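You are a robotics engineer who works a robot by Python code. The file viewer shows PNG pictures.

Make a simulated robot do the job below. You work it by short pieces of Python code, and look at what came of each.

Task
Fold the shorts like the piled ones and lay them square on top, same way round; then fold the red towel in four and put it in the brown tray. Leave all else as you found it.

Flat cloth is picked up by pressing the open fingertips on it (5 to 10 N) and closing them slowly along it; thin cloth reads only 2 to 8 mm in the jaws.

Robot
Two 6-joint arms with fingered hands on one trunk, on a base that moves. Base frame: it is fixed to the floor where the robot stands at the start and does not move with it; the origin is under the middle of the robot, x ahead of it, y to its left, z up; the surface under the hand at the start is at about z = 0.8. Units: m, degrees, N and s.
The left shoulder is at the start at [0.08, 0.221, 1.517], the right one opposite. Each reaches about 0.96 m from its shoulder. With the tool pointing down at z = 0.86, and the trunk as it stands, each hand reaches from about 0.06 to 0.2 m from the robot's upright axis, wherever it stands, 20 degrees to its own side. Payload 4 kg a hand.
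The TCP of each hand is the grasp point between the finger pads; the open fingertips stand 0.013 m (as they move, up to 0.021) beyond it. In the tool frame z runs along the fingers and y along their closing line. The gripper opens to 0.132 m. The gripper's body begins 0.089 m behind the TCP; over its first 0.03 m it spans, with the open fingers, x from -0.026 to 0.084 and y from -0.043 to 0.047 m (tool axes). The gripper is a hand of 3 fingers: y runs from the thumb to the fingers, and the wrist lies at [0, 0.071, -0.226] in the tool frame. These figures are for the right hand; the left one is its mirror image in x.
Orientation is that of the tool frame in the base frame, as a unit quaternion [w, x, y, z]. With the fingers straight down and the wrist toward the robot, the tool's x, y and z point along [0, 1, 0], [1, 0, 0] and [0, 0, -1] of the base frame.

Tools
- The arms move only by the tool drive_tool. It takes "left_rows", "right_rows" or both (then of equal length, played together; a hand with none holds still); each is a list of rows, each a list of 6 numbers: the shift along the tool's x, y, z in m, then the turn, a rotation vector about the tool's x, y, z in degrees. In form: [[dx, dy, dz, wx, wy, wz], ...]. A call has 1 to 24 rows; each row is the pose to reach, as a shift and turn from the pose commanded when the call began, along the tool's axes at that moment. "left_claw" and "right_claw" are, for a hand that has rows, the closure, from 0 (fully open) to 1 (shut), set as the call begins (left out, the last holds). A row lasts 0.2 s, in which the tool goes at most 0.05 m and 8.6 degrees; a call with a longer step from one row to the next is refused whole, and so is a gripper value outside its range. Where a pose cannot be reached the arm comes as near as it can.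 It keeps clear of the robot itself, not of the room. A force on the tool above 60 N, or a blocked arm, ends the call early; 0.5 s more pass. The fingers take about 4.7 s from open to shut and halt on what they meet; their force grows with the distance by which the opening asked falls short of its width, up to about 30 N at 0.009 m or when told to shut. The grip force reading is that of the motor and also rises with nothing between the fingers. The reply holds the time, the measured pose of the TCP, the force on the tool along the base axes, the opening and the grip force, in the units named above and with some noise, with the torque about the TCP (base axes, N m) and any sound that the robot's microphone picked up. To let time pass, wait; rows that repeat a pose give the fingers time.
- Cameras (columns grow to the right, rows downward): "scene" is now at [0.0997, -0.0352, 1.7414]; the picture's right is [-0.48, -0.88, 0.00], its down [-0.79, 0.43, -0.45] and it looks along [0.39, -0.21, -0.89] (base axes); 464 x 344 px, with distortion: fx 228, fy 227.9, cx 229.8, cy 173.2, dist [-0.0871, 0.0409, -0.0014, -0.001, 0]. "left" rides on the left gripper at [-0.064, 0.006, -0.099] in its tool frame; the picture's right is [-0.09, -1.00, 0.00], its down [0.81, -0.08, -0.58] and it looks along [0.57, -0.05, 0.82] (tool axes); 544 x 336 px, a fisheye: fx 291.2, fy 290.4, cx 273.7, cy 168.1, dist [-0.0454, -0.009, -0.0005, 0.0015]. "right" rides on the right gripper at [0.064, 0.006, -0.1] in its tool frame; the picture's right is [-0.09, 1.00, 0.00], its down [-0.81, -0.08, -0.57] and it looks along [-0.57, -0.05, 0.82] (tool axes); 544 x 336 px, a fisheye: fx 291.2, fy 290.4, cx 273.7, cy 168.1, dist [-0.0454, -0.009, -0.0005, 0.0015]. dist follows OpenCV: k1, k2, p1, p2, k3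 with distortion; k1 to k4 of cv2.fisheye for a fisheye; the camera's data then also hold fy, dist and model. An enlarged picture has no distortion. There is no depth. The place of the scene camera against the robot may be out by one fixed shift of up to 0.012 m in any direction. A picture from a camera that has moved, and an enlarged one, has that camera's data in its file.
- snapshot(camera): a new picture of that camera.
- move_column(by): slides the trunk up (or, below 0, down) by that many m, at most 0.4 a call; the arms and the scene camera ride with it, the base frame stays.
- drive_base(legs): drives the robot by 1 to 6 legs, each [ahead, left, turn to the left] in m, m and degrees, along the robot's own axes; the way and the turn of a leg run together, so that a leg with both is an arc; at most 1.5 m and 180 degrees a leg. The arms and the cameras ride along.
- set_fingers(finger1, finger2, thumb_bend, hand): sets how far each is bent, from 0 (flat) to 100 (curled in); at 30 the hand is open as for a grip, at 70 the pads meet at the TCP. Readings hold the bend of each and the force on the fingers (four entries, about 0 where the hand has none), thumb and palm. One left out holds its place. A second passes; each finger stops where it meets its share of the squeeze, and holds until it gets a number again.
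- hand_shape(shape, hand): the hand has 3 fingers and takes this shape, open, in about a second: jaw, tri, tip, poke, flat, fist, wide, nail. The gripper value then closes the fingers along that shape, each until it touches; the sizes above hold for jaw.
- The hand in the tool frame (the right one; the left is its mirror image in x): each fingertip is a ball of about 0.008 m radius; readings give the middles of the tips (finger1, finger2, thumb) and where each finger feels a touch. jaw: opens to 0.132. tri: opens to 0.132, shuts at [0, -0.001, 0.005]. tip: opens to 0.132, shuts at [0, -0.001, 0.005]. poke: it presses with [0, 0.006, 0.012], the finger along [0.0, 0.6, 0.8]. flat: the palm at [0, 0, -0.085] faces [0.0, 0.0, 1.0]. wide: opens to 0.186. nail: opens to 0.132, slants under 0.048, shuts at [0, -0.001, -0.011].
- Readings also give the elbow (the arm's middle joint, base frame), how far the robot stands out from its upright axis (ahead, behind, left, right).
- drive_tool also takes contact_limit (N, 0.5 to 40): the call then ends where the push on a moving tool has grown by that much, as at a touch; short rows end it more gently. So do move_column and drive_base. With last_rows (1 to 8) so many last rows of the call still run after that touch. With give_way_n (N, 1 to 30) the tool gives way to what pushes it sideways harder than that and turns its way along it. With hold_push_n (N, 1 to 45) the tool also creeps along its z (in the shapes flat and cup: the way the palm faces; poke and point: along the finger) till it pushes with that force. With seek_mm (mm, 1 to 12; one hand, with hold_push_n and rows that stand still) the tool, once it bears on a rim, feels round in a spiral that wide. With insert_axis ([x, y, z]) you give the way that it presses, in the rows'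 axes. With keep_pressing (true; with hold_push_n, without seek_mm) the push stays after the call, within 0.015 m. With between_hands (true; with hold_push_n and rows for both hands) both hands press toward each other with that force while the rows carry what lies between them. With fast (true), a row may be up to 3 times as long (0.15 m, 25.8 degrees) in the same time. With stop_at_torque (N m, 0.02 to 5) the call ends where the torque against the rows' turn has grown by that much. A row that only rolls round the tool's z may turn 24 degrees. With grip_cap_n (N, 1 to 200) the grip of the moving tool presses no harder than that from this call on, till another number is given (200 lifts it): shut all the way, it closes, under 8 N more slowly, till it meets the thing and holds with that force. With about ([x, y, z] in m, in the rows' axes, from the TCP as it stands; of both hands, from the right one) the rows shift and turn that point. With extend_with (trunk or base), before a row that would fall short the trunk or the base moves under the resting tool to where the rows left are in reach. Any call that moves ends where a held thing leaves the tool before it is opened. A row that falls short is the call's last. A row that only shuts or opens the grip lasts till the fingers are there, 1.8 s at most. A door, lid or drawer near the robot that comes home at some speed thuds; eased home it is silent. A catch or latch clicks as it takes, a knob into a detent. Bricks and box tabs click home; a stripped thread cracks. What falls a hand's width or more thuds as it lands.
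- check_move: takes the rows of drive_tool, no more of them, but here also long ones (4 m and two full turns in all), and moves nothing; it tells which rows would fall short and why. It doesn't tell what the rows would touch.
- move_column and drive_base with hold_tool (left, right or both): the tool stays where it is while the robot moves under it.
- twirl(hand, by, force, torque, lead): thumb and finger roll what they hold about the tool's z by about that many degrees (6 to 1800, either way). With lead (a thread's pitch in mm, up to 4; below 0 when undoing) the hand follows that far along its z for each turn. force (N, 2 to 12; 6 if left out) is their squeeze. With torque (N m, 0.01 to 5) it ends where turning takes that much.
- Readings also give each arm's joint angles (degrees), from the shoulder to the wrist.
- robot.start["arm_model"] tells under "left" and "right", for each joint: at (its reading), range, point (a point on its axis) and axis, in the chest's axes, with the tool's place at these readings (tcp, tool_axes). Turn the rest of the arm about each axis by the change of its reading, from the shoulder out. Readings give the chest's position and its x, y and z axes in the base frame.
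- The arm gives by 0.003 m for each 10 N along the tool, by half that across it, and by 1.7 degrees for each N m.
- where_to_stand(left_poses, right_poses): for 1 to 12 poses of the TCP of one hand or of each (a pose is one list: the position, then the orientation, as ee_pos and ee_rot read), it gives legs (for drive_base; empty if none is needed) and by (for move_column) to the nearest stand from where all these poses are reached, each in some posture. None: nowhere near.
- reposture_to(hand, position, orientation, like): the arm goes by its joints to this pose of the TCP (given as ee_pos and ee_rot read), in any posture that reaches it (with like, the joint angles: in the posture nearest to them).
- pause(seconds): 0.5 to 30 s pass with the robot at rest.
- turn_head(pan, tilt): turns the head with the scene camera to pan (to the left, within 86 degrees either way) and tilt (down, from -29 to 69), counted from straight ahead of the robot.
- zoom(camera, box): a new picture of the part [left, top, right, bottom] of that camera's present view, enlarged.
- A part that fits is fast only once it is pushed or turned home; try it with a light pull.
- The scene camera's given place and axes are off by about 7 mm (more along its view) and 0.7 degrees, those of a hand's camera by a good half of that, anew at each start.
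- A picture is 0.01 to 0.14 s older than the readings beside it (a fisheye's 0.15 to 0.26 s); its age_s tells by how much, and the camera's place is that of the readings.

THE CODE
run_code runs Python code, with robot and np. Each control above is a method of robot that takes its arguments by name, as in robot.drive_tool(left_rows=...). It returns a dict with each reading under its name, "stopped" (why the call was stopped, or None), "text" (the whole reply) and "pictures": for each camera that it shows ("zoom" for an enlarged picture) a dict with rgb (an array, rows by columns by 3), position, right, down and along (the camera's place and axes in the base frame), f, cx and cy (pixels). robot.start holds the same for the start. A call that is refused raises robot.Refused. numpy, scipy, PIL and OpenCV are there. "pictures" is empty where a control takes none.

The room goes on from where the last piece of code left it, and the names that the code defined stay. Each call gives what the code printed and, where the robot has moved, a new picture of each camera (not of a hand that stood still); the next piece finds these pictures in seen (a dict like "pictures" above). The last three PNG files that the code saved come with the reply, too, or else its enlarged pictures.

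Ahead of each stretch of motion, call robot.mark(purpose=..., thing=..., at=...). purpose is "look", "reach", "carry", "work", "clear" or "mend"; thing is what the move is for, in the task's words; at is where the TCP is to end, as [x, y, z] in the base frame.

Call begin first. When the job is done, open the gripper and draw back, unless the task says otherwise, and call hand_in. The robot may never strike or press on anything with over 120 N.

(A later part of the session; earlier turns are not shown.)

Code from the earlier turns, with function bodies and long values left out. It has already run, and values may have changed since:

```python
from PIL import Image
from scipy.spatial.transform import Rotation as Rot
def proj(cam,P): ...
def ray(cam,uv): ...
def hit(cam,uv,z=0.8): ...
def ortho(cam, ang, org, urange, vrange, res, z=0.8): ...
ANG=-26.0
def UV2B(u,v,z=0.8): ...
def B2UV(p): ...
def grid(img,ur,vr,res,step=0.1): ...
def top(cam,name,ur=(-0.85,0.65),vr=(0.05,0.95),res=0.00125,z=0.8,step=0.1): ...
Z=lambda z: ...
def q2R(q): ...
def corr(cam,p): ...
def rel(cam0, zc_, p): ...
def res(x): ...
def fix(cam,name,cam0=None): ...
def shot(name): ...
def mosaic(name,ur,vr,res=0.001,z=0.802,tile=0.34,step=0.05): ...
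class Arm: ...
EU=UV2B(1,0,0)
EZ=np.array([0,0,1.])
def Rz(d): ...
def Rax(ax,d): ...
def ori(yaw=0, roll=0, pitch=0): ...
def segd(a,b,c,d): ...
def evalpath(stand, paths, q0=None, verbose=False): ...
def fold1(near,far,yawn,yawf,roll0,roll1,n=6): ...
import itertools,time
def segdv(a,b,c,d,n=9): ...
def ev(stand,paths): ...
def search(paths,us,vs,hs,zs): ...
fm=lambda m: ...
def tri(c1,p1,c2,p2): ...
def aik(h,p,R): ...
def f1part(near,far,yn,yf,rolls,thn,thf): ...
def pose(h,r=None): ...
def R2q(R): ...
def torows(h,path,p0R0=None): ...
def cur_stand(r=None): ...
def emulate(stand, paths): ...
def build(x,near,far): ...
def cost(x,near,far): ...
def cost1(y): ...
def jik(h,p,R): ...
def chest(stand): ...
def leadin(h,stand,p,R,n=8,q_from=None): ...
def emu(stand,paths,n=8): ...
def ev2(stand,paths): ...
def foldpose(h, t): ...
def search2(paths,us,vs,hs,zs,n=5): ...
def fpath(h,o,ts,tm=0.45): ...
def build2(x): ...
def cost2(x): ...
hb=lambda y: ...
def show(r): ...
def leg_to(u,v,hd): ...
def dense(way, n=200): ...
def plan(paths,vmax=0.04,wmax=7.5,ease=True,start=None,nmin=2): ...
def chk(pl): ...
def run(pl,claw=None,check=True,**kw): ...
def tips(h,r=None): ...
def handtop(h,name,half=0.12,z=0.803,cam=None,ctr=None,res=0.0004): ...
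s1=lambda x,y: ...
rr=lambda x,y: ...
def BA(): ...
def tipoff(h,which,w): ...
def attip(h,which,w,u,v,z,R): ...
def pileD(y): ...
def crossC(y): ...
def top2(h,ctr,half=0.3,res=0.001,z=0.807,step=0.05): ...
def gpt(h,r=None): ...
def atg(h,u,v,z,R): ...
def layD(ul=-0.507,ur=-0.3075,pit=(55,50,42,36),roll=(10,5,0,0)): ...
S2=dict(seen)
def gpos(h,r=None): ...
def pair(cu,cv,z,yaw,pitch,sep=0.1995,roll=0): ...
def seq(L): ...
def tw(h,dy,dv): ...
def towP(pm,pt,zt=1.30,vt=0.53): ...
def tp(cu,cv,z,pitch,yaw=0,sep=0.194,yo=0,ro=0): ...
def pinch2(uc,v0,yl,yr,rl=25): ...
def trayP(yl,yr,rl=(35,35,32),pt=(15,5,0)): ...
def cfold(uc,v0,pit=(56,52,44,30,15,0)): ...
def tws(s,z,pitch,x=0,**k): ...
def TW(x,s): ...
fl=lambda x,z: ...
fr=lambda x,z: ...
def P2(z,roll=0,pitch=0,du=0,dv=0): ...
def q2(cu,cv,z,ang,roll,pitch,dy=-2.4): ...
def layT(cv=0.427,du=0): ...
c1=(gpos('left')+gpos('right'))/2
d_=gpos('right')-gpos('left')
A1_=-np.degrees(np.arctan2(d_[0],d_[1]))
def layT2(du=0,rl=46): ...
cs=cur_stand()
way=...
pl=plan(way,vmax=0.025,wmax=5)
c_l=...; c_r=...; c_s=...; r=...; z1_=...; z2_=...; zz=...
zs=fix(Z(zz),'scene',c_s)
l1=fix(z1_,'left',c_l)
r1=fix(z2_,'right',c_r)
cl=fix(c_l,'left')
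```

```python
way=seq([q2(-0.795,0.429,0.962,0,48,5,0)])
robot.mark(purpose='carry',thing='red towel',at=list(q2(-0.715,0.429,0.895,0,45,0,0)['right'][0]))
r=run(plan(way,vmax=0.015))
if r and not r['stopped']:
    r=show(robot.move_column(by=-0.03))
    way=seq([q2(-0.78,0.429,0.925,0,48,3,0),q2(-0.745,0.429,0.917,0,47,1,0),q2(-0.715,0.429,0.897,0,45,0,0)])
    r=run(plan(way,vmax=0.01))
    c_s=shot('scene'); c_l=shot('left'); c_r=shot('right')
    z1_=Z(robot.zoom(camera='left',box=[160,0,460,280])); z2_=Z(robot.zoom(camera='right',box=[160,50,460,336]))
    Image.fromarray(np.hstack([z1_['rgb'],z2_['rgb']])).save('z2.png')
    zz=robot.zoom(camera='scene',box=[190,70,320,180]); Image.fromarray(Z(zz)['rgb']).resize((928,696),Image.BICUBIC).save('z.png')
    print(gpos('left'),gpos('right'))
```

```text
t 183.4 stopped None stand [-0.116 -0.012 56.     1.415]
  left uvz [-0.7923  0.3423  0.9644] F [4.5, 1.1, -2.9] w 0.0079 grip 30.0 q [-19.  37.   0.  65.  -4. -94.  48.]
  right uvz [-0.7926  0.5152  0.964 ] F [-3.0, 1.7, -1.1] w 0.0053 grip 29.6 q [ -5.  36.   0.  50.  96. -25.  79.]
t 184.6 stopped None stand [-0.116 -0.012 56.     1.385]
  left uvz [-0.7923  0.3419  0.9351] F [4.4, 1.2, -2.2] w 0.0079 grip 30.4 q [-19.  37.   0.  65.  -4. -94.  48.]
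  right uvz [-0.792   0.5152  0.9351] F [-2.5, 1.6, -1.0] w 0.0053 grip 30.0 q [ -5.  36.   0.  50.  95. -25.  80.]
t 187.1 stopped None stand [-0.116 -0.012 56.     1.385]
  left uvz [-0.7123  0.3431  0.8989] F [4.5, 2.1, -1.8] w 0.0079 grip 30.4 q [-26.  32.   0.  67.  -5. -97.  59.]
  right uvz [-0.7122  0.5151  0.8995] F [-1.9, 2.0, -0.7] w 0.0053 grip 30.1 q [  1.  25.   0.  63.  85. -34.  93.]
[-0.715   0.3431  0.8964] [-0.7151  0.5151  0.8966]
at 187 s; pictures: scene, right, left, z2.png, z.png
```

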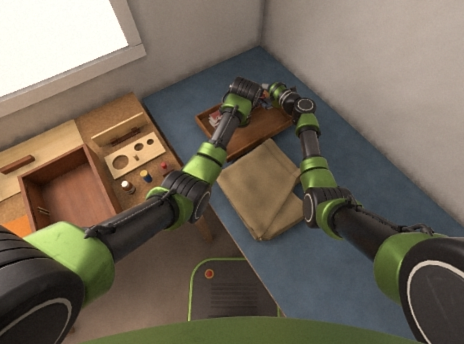

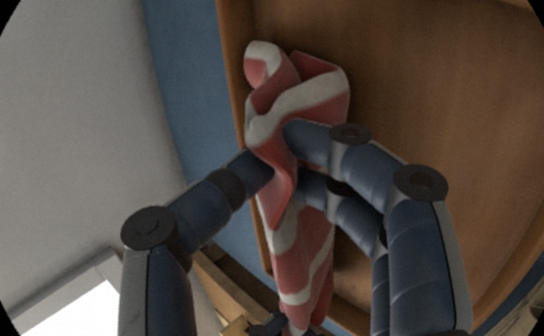

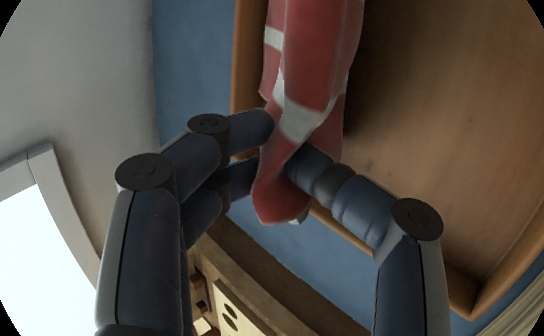

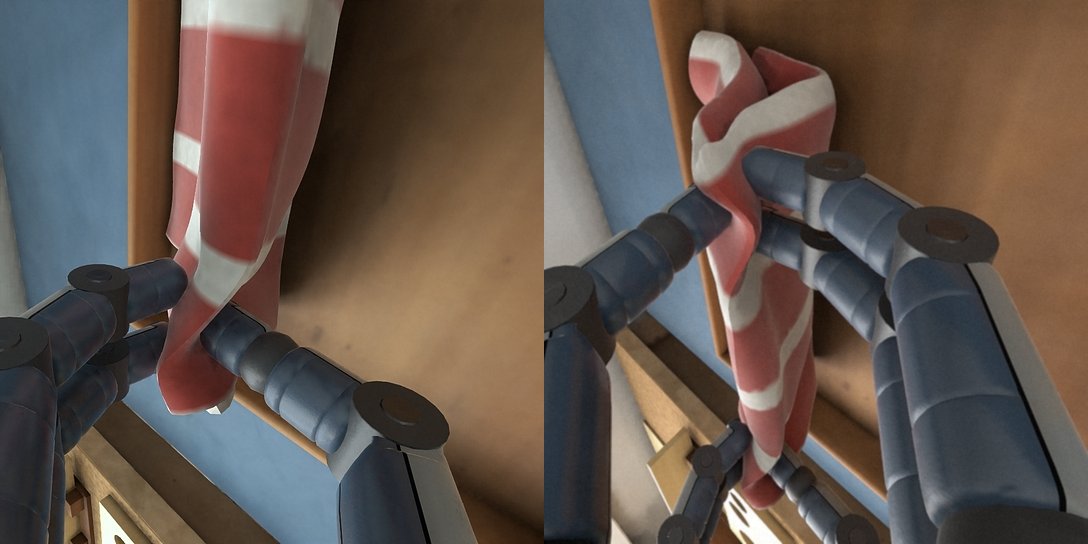

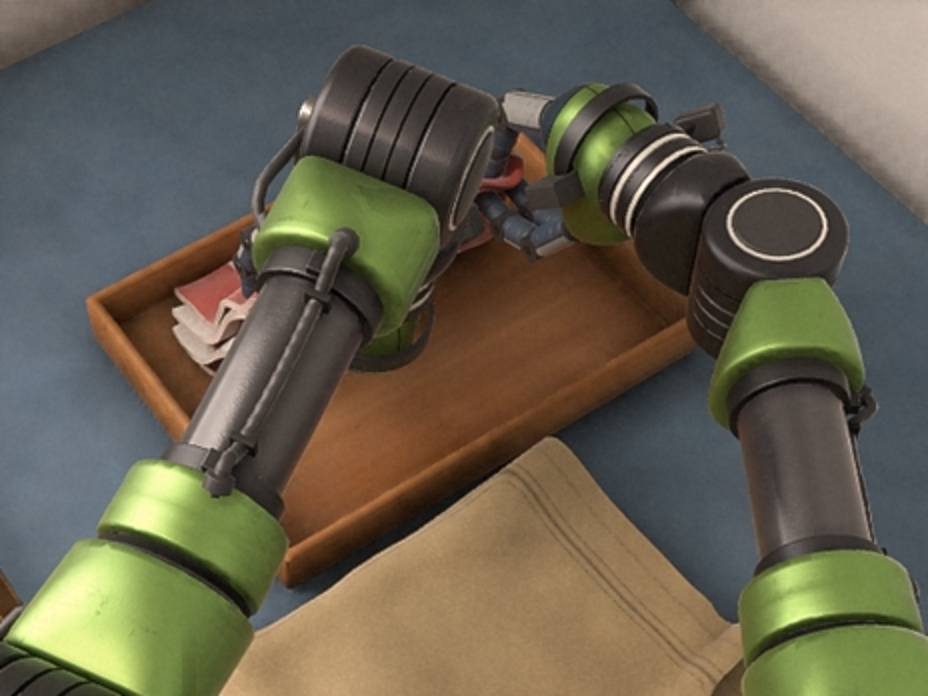

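```python
way=seq([q2(-0.688,0.429,0.877,0,45,0,0),q2(-0.664,0.429,0.862,0,45,0,0)])
robot.mark(purpose='carry',thing='red towel',at=list(way['right'][-1][0]))
r=run(plan(way,vmax=0.01))
c_s=shot('scene'); c_l=shot('left'); c_r=shot('right')
z1_=Z(robot.zoom(camera='left',box=[160,0,520,336])); z2_=Z(robot.zoom(camera='right',box=[160,0,520,336]))
Image.fromarray(np.hstack([z1_['rgb'],z2_['rgb']])).save('z2.png')
zz=robot.zoom(camera='scene',box=[190,70,320,180]); Image.fromarray(Z(zz)['rgb']).resize((928,696),Image.BICUBIC).save('z.png')
print(gpos('left'),gpos('right'))
```

```text
t 189.2 stopped None stand [-0.116 -0.012 56.     1.385]
  left uvz [-0.6611  0.3428  0.8646] F [4.6, 2.1, -1.7] w 0.0079 grip 29.7 q [-30.  28.   0.  70.  -4. -95.  63.]
  right uvz [-0.6616  0.5147  0.8655] F [-2.1, 2.0, -0.6] w 0.0053 grip 30.1 q [  4.  18.   0.  67.  88. -37.  89.]
[-0.6638  0.3428  0.8621] [-0.6645  0.5147  0.8626]
at 189 s; pictures: scene, right, left, z2.png, z.png
```

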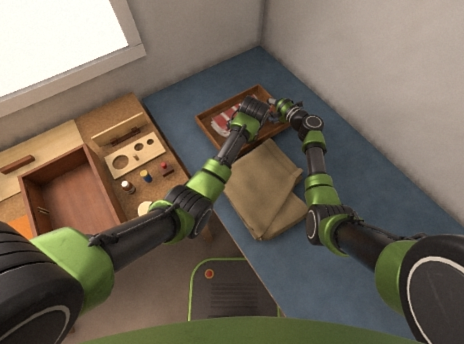

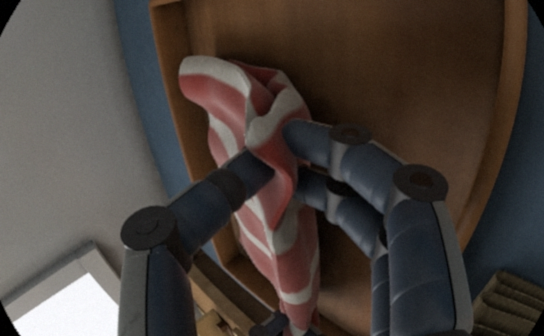

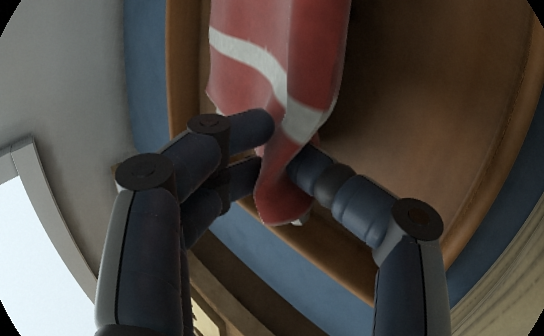

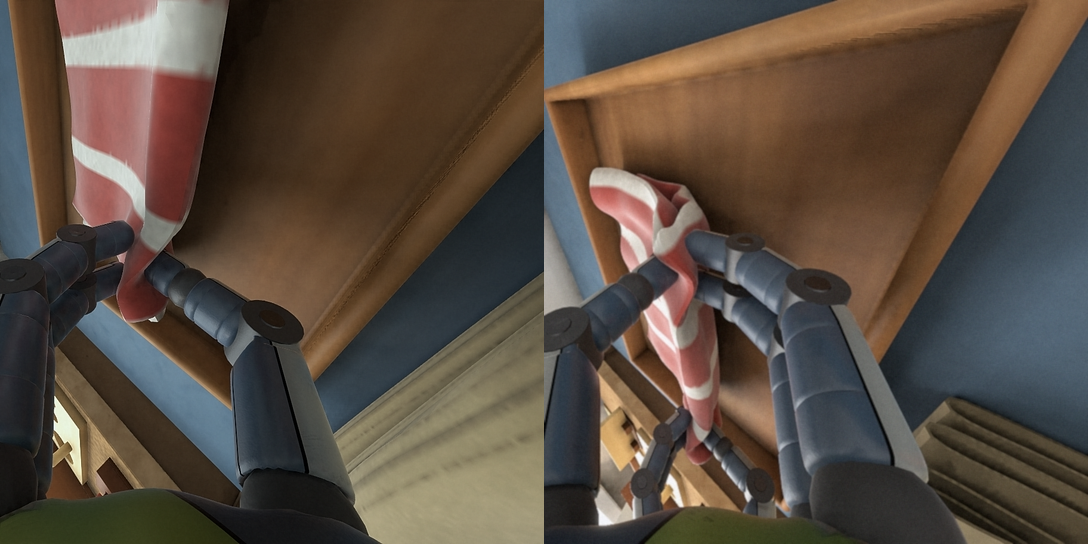

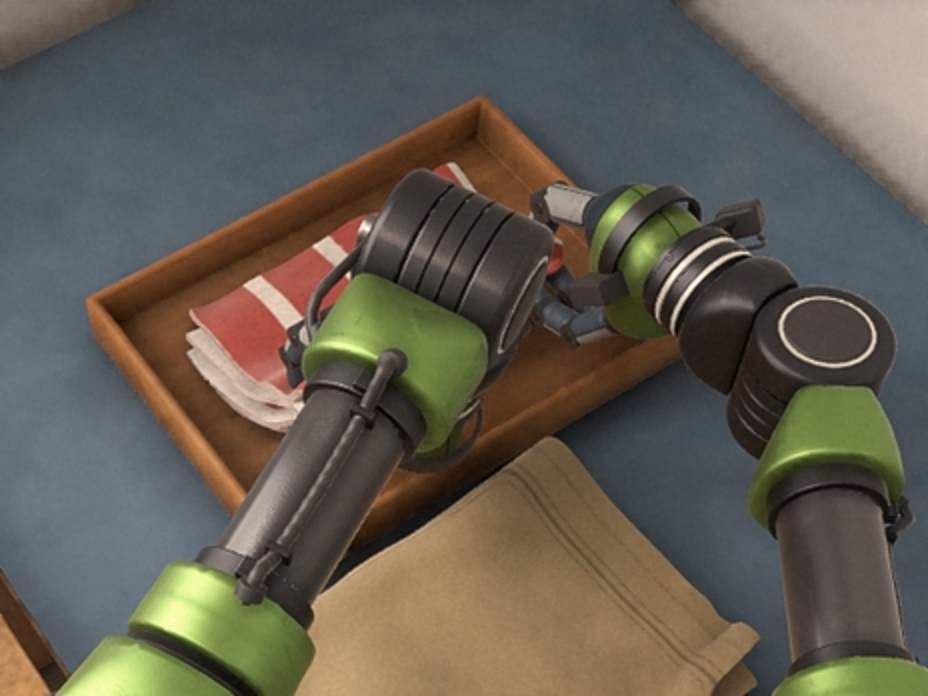

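```python
robot.mark(purpose='clear',thing='red towel',at=list(UV2B(-0.58,0.515,0.99)))
nrm=-EU*0.707+EZ*0.707
pl=plan({h:[(pose(h)[0]+nrm*0.015,pose(h)[1])] for h in('left','right')},vmax=0.004,nmin=6)
r=run(pl,claw={'left':0.7,'right':0.7})
out={}
for h in('left','right'):
    p,R=pose(h); out[h]=[(p+EU*0.025+EZ*0.015,R),(p+EU*0.05+EZ*0.042,R),(p+EU*0.085+EZ*0.11,R)]
r=run(plan(out,vmax=0.018))
c_s=shot('scene'); c_l=shot('left'); c_r=shot('right')
z1_=Z(robot.zoom(camera='left',box=[160,0,520,336])); z2_=Z(robot.zoom(camera='right',box=[160,0,520,336]))
Image.fromarray(np.hstack([z1_['rgb'],z2_['rgb']])).save('z2.png')
zz=robot.zoom(camera='scene',box=[190,70,320,180]); Image.fromarray(Z(zz)['rgb']).resize((928,696),Image.BICUBIC).save('z.png')
```

```text
t 190.7 stopped None stand [-0.116 -0.012 56.     1.385]
  left uvz [-0.6717  0.3433  0.8753] F [3.4, 1.8, -2.2] w 0.04 grip 0.0 q [-29.  29.   0.  70.  -4. -96.  62.]
  right uvz [-0.6718  0.5149  0.8751] F [-1.8, 1.0, -1.0] w 0.0396 grip 0.0 q [  3.  19.   0.  67.  87. -37.  90.]
NOT RUN: left hand would fall short: row 9 (row 9: joint 5 at its end (1 is at the shoulder); short by 0.006 m and 0.0 degrees; the last pose is in reach with the trunk moved by 0.05 m; with extend_with the robot looks for a place from which the rows are in reach)
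at 191 s; pictures: scene, right, left, z2.png, z.png
```

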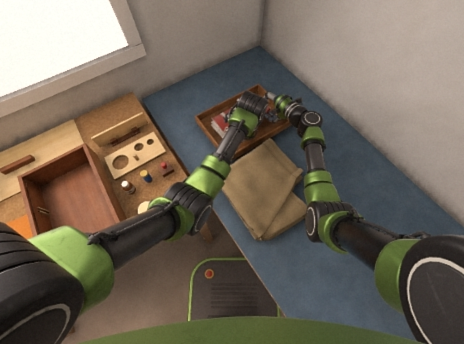

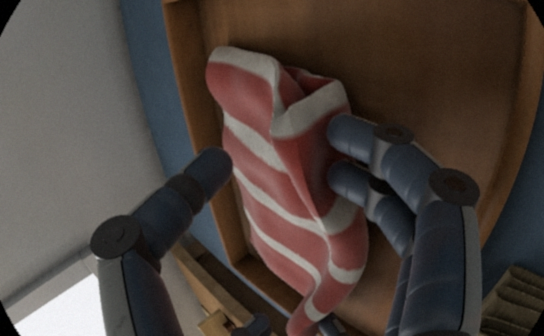

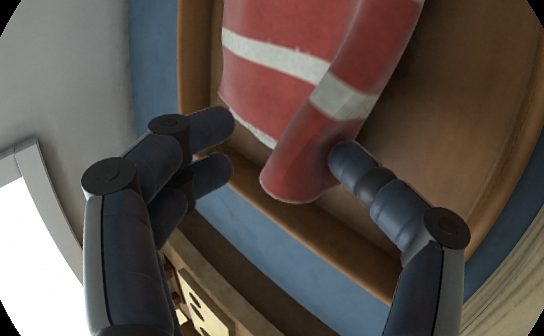

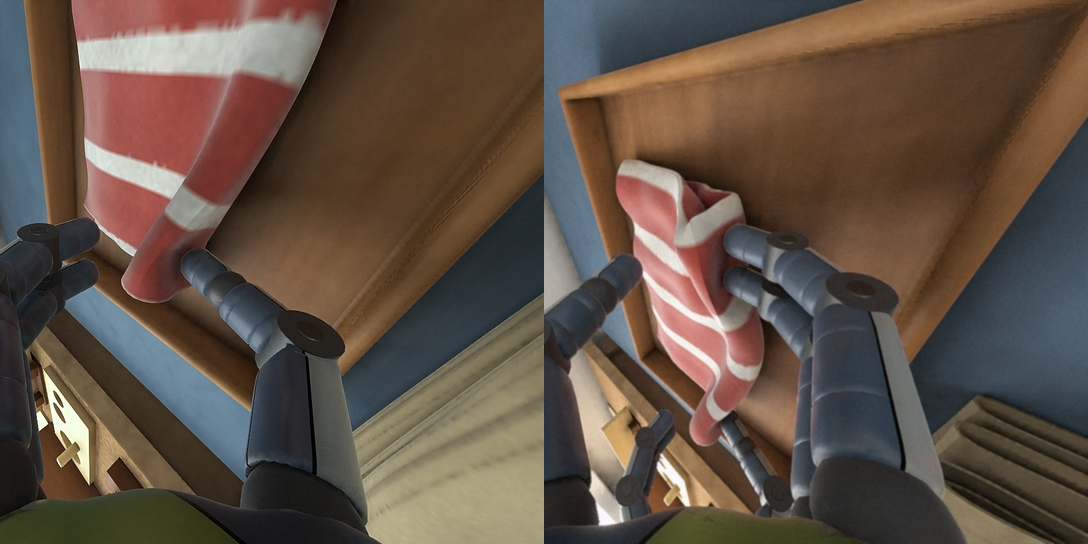

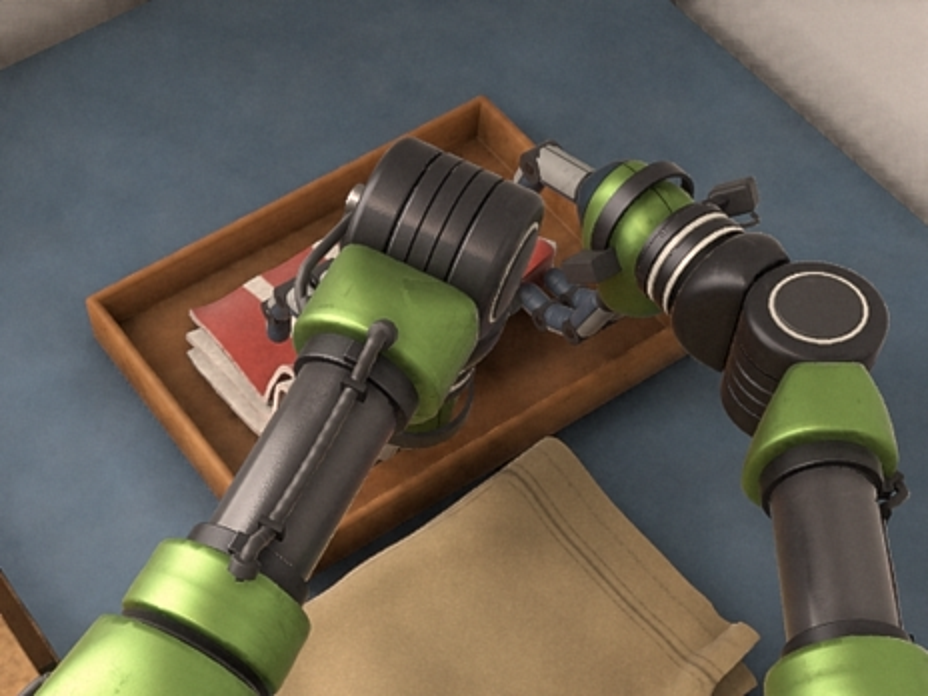

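```python
out={}
for h in('left','right'):
    p,R=pose(h); out[h]=[(p+EU*0.025+EZ*0.012,R),(p+EU*0.052+EZ*0.032,R),(p+EU*0.075+EZ*0.06,R)]
robot.mark(purpose='clear',thing='red towel',at=list(out['right'][-1][0]+EZ*0.12))
r=run(plan(out,vmax=0.015))
if r and not r['stopped']: r=show(robot.move_column(by=0.12))
c_s=shot('scene'); c_l=shot('left'); c_r=shot('right')
z1_=Z(robot.zoom(camera='left',box=[200,0,460,260])); z2_=Z(robot.zoom(camera='right',box=[200,40,460,300]))
Image.fromarray(np.hstack([z1_['rgb'],z2_['rgb']])).save('z2.png')
Image.fromarray(np.hstack([top2('left',(-0.7,0.43),0.2,0.0007,0.82),top2('right',(-0.7,0.43),0.2,0.0007,0.82)])).save('h.png')
```

```text
t 193.1 stopped None stand [-0.116 -0.012 56.     1.385]
  left uvz [-0.5967  0.3431  0.9357] F [3.8, 1.8, -1.9] w 0.0398 grip 0.0 q [ -36.   25.    0.   86.   -5. -109.   68.]
  right uvz [-0.5966  0.5147  0.9359] F [-1.2, 2.1, -0.3] w 0.0396 grip 0.1 q [  9.   9.   0.  91.  72. -45. 110.]
t 195.0 stopped None stand [-0.116 -0.012 56.     1.505]
  left uvz [-0.5968  0.3429  1.0542] F [4.0, 1.8, -2.0] w 0.0398 grip 0.2 q [ -36.   25.    0.   86.   -5. -108.   68.]
  right uvz [-0.5974  0.5147  1.0547] F [-1.6, 1.1, -1.3] w 0.0396 grip 0.1 q [  9.   9.   0.  91.  73. -45. 110.]
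at 195 s; pictures: scene, right, left, z2.png, h.png
```

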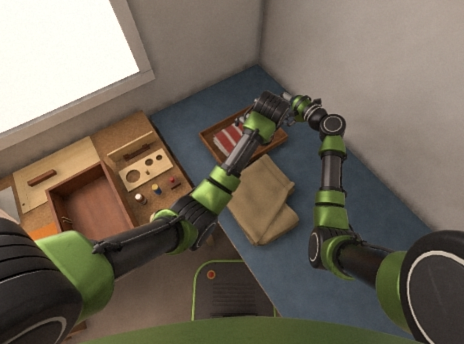

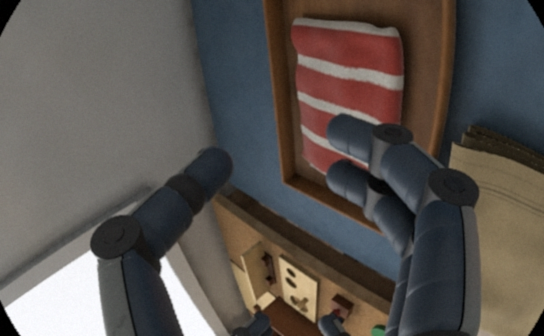

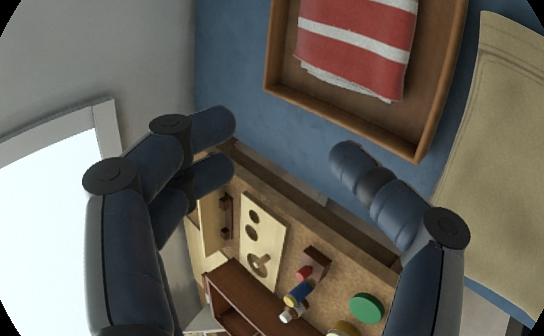

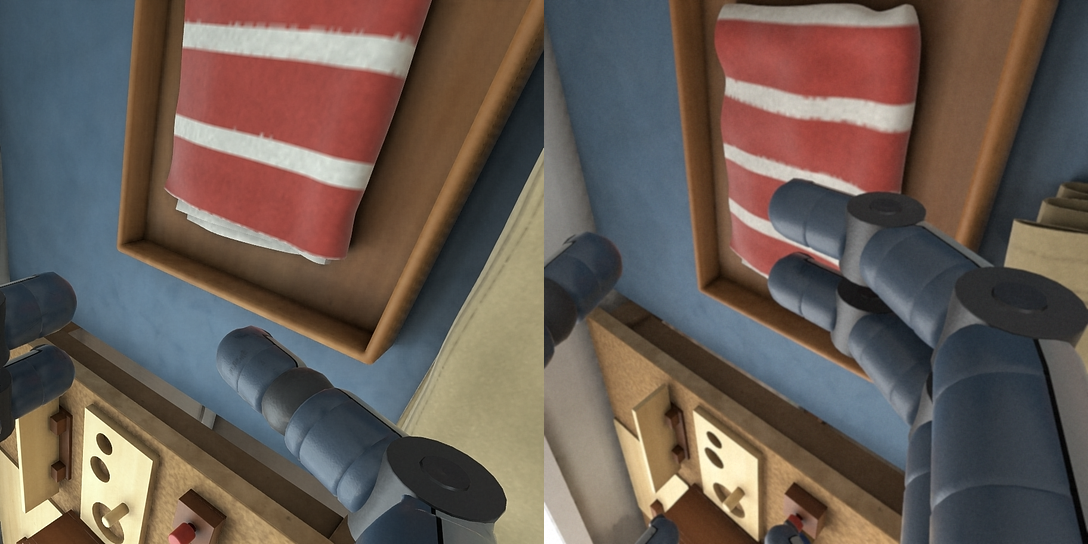

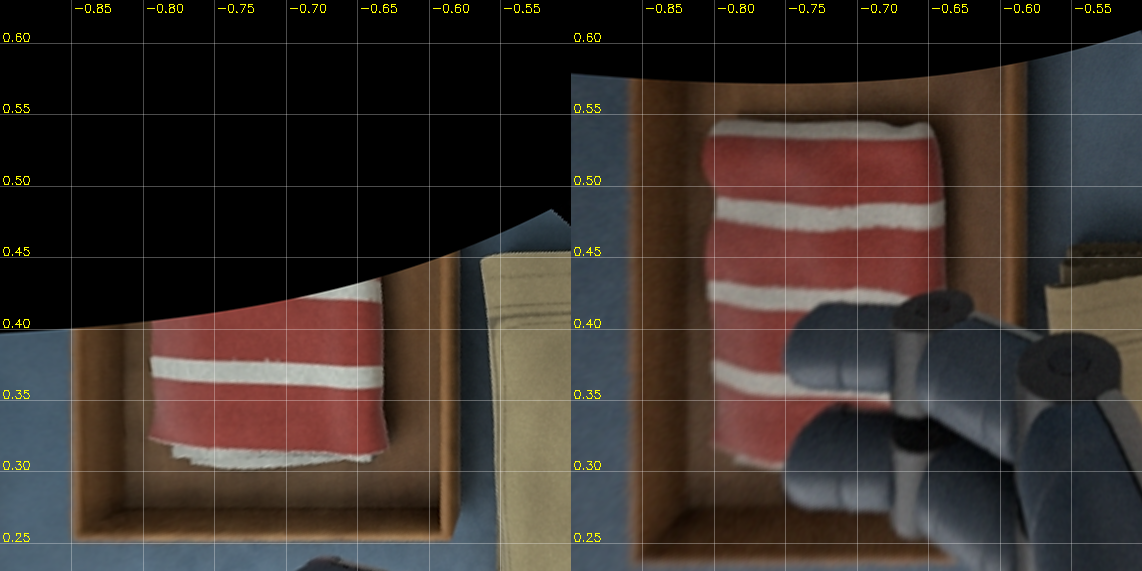

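```python
cs=cur_stand()
gl=(UV2B(-0.57,0.13,1.13),ori(70,45,15)); gr=(UV2B(-0.33,0.50,1.12),ori(-80,35,15))
way={'left':[gl],'right':[gr]}
pl=plan(way,vmax=0.04,wmax=6); print(fm(ev2(cs,pl)[1]))
robot.mark(purpose='clear',thing='red towel',at=list(gr[0]))
r=run(pl,claw={'left':0.0,'right':0.0})
M=mosaic('m.png',(-0.9,-0.15),(0.1,0.68),0.0007,z=0.83,tile=0.28)
```

```text
{'reach': 0.15, 'q6': -14.35, 'yaw': 71.89, 'q7': 57.96, 'q5': 93.9, 'sing': 46.15, 'arms': 0.19, 'body': 0.19, 'q4': 10.96, 'q2': 50.59, 'elbz': 1.13}
NOT RUN: left hand would fall short: row 3, 4, 5, 6, 7, 8 (row 3: joint 5 at its end (1 is at the shoulder); short by 0.027 m and 3.0 degrees; no clear posture reaches the last pose from here; it does with the base -0.212 m ahead and 0.212 to the left; it does with the tool turned by [10.0, -12.0, -1.0] degrees about the base axes; with extend_with the robot looks for a place from which the rows are in reach)
at 195 s; pictures: scene, m.png
```

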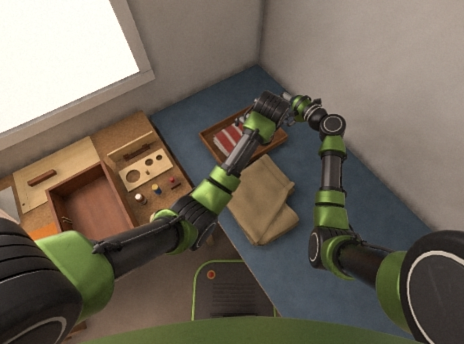

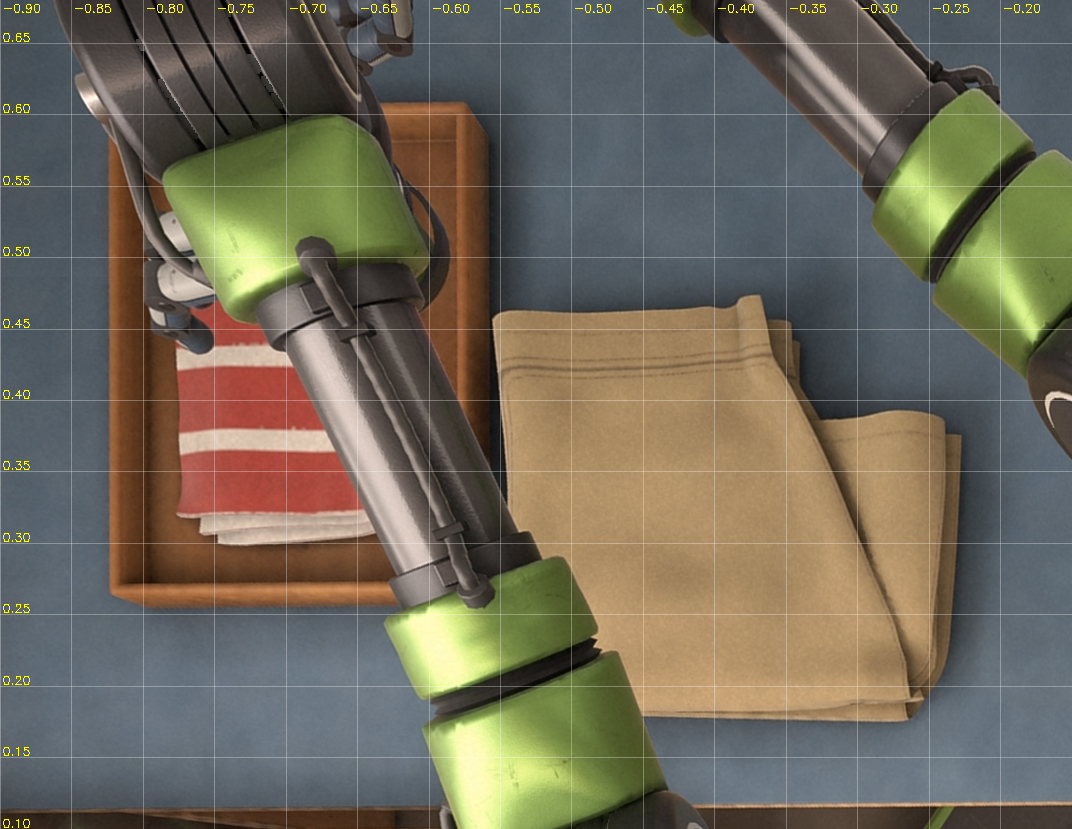

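```python
best=[]
for yw,rl,pt in itertools.product([80,90,100],[50,60,70],[0,15,30,45]):
    gl=(UV2B(-0.59,0.15,1.12),ori(yw,rl,pt)); s,m,_=ev2(cs,{'left':[gl],'right':[gr]})
    ang=np.degrees(Rot.from_matrix(pose('left')[1].T@gl[1]).magnitude())
    if m['q6']>6 and m['q4']>8: best.append((ang,yw,rl,pt))
best.sort(); print(best[:3])
gl=(UV2B(-0.59,0.15,1.12),ori(*best[0][1:]))
pl=plan({'left':[gl],'right':[gr]},vmax=0.04,wmax=6)
robot.mark(purpose='clear',thing='red towel',at=list(gr[0]))
r=run(pl,claw={'left':0.0,'right':0.0})
M=mosaic('m.png',(-0.9,-0.15),(0.1,0.68),0.0007,z=0.83,tile=0.28)
```

```text
[(np.float64(21.180696720261043), 90, 60, 15), (np.float64(22.50963340718412), 100, 60, 15), (np.float64(25.104610172501186), 90, 70, 0)]
t 198.0 stopped None stand [-0.116 -0.012 56.     1.505]
  left uvz [-0.5901  0.15    1.1212] F [3.8, 1.6, -2.4] w 0.1311 grip 0.0 q [ -28.  -10.    0.  134.  -11. -105.   46.]
  right uvz [-0.3301  0.4996  1.1217] F [-1.8, 1.4, -0.6] w 0.1307 grip 0.1 q [ 37. -16.   0. 134.  64. -77. 107.]
at 198 s; pictures: scene, right, left, m.png
```

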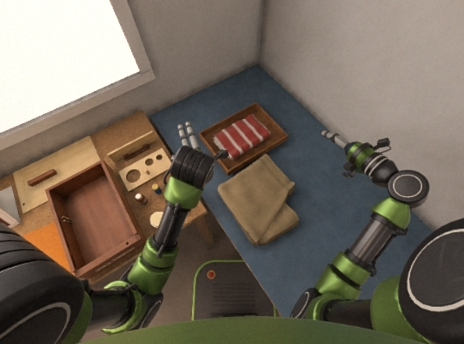

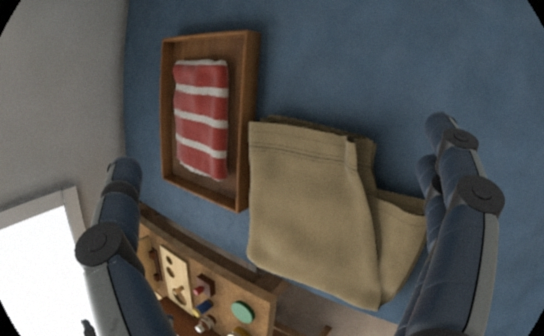

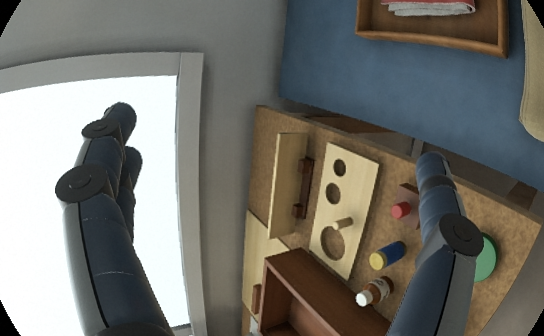

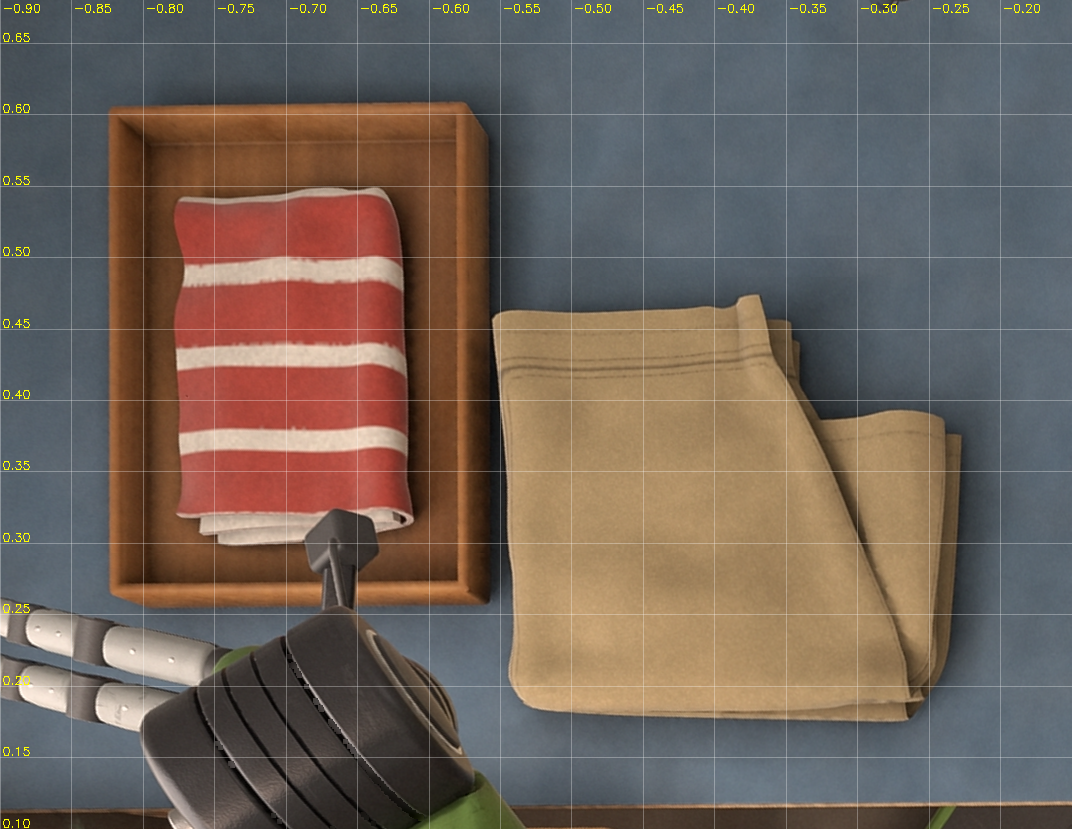

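```python
z1_=Z(robot.zoom(camera='right',box=[155,30,265,140])); z2_=Z(robot.zoom(camera='right',box=[240,95,440,250]))
Image.fromarray(np.hstack([z1_['rgb'],z2_['rgb']])).save('z2.png')
zz=robot.zoom(camera='scene',box=[195,95,305,250]); Image.fromarray(Z(zz)['rgb']).resize((928,696),Image.BICUBIC).save('z.png')
a=ortho(fix(S2['scene'],'scene'),ANG,(0,0),(-1.0,-0.2),(-0.3,0.65),0.0016,0.83); b=ortho(fix(shot('scene'),'scene'),ANG,(0,0),(-1.0,-0.2),(-0.3,0.65),0.0016,0.83)
Image.fromarray(np.hstack([a,b])).save('cmp.png')
```

```text
at 198 s; pictures: z2.png, z.png, cmp.png
```

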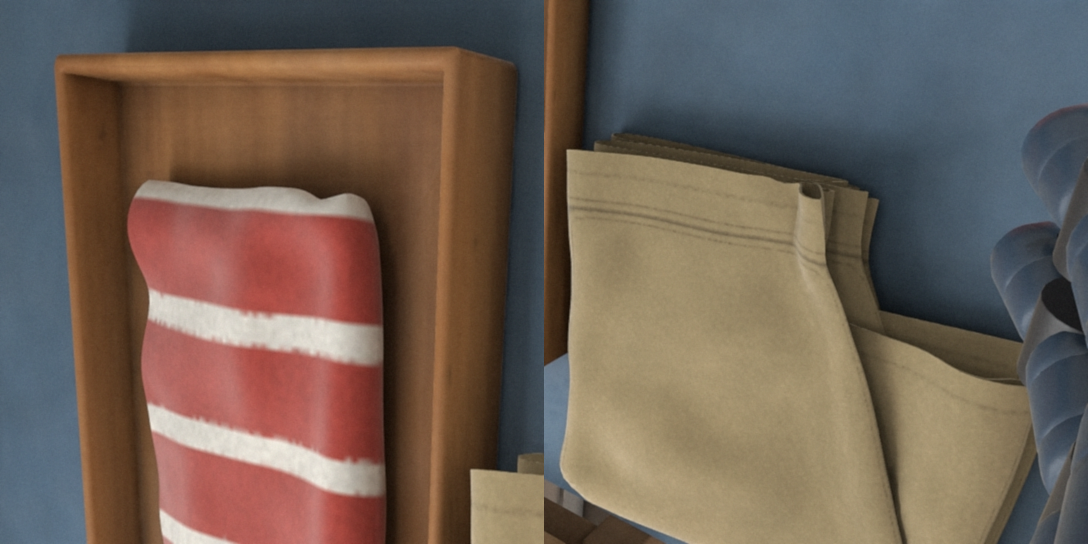

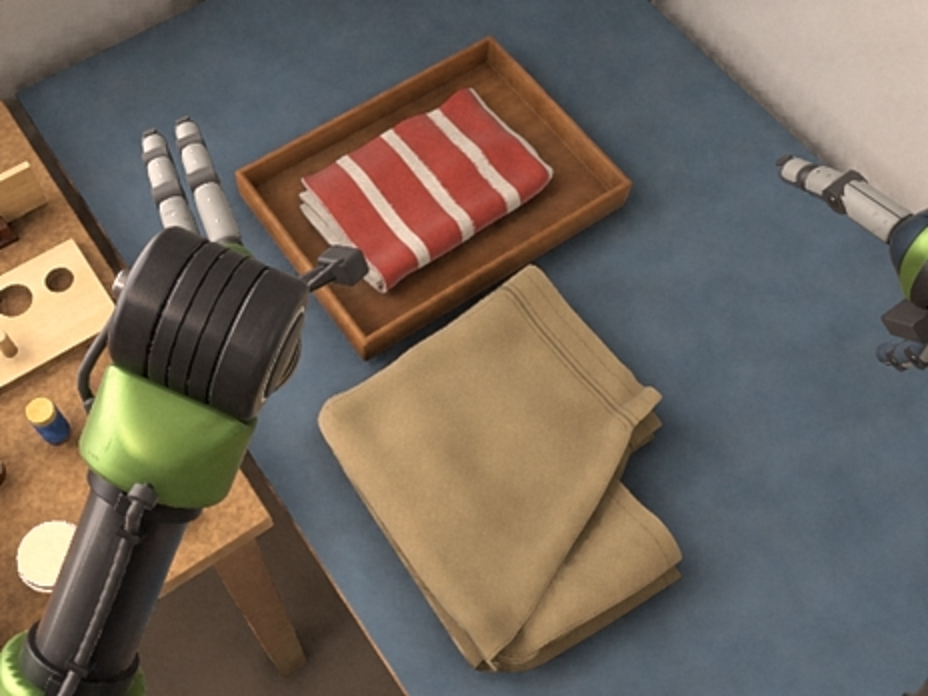

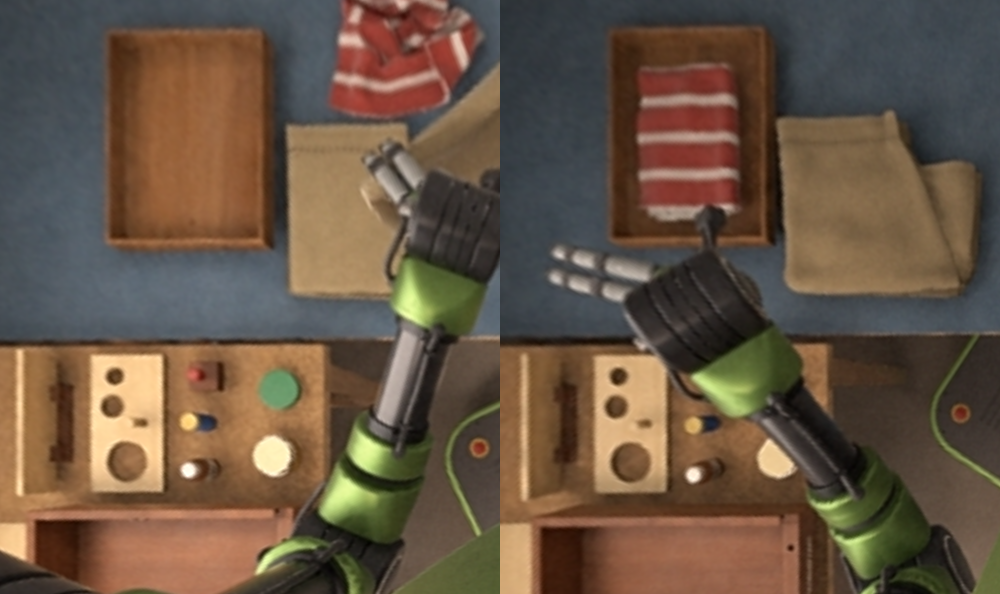

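Request:
hand_in()

```text
Handed in.
```

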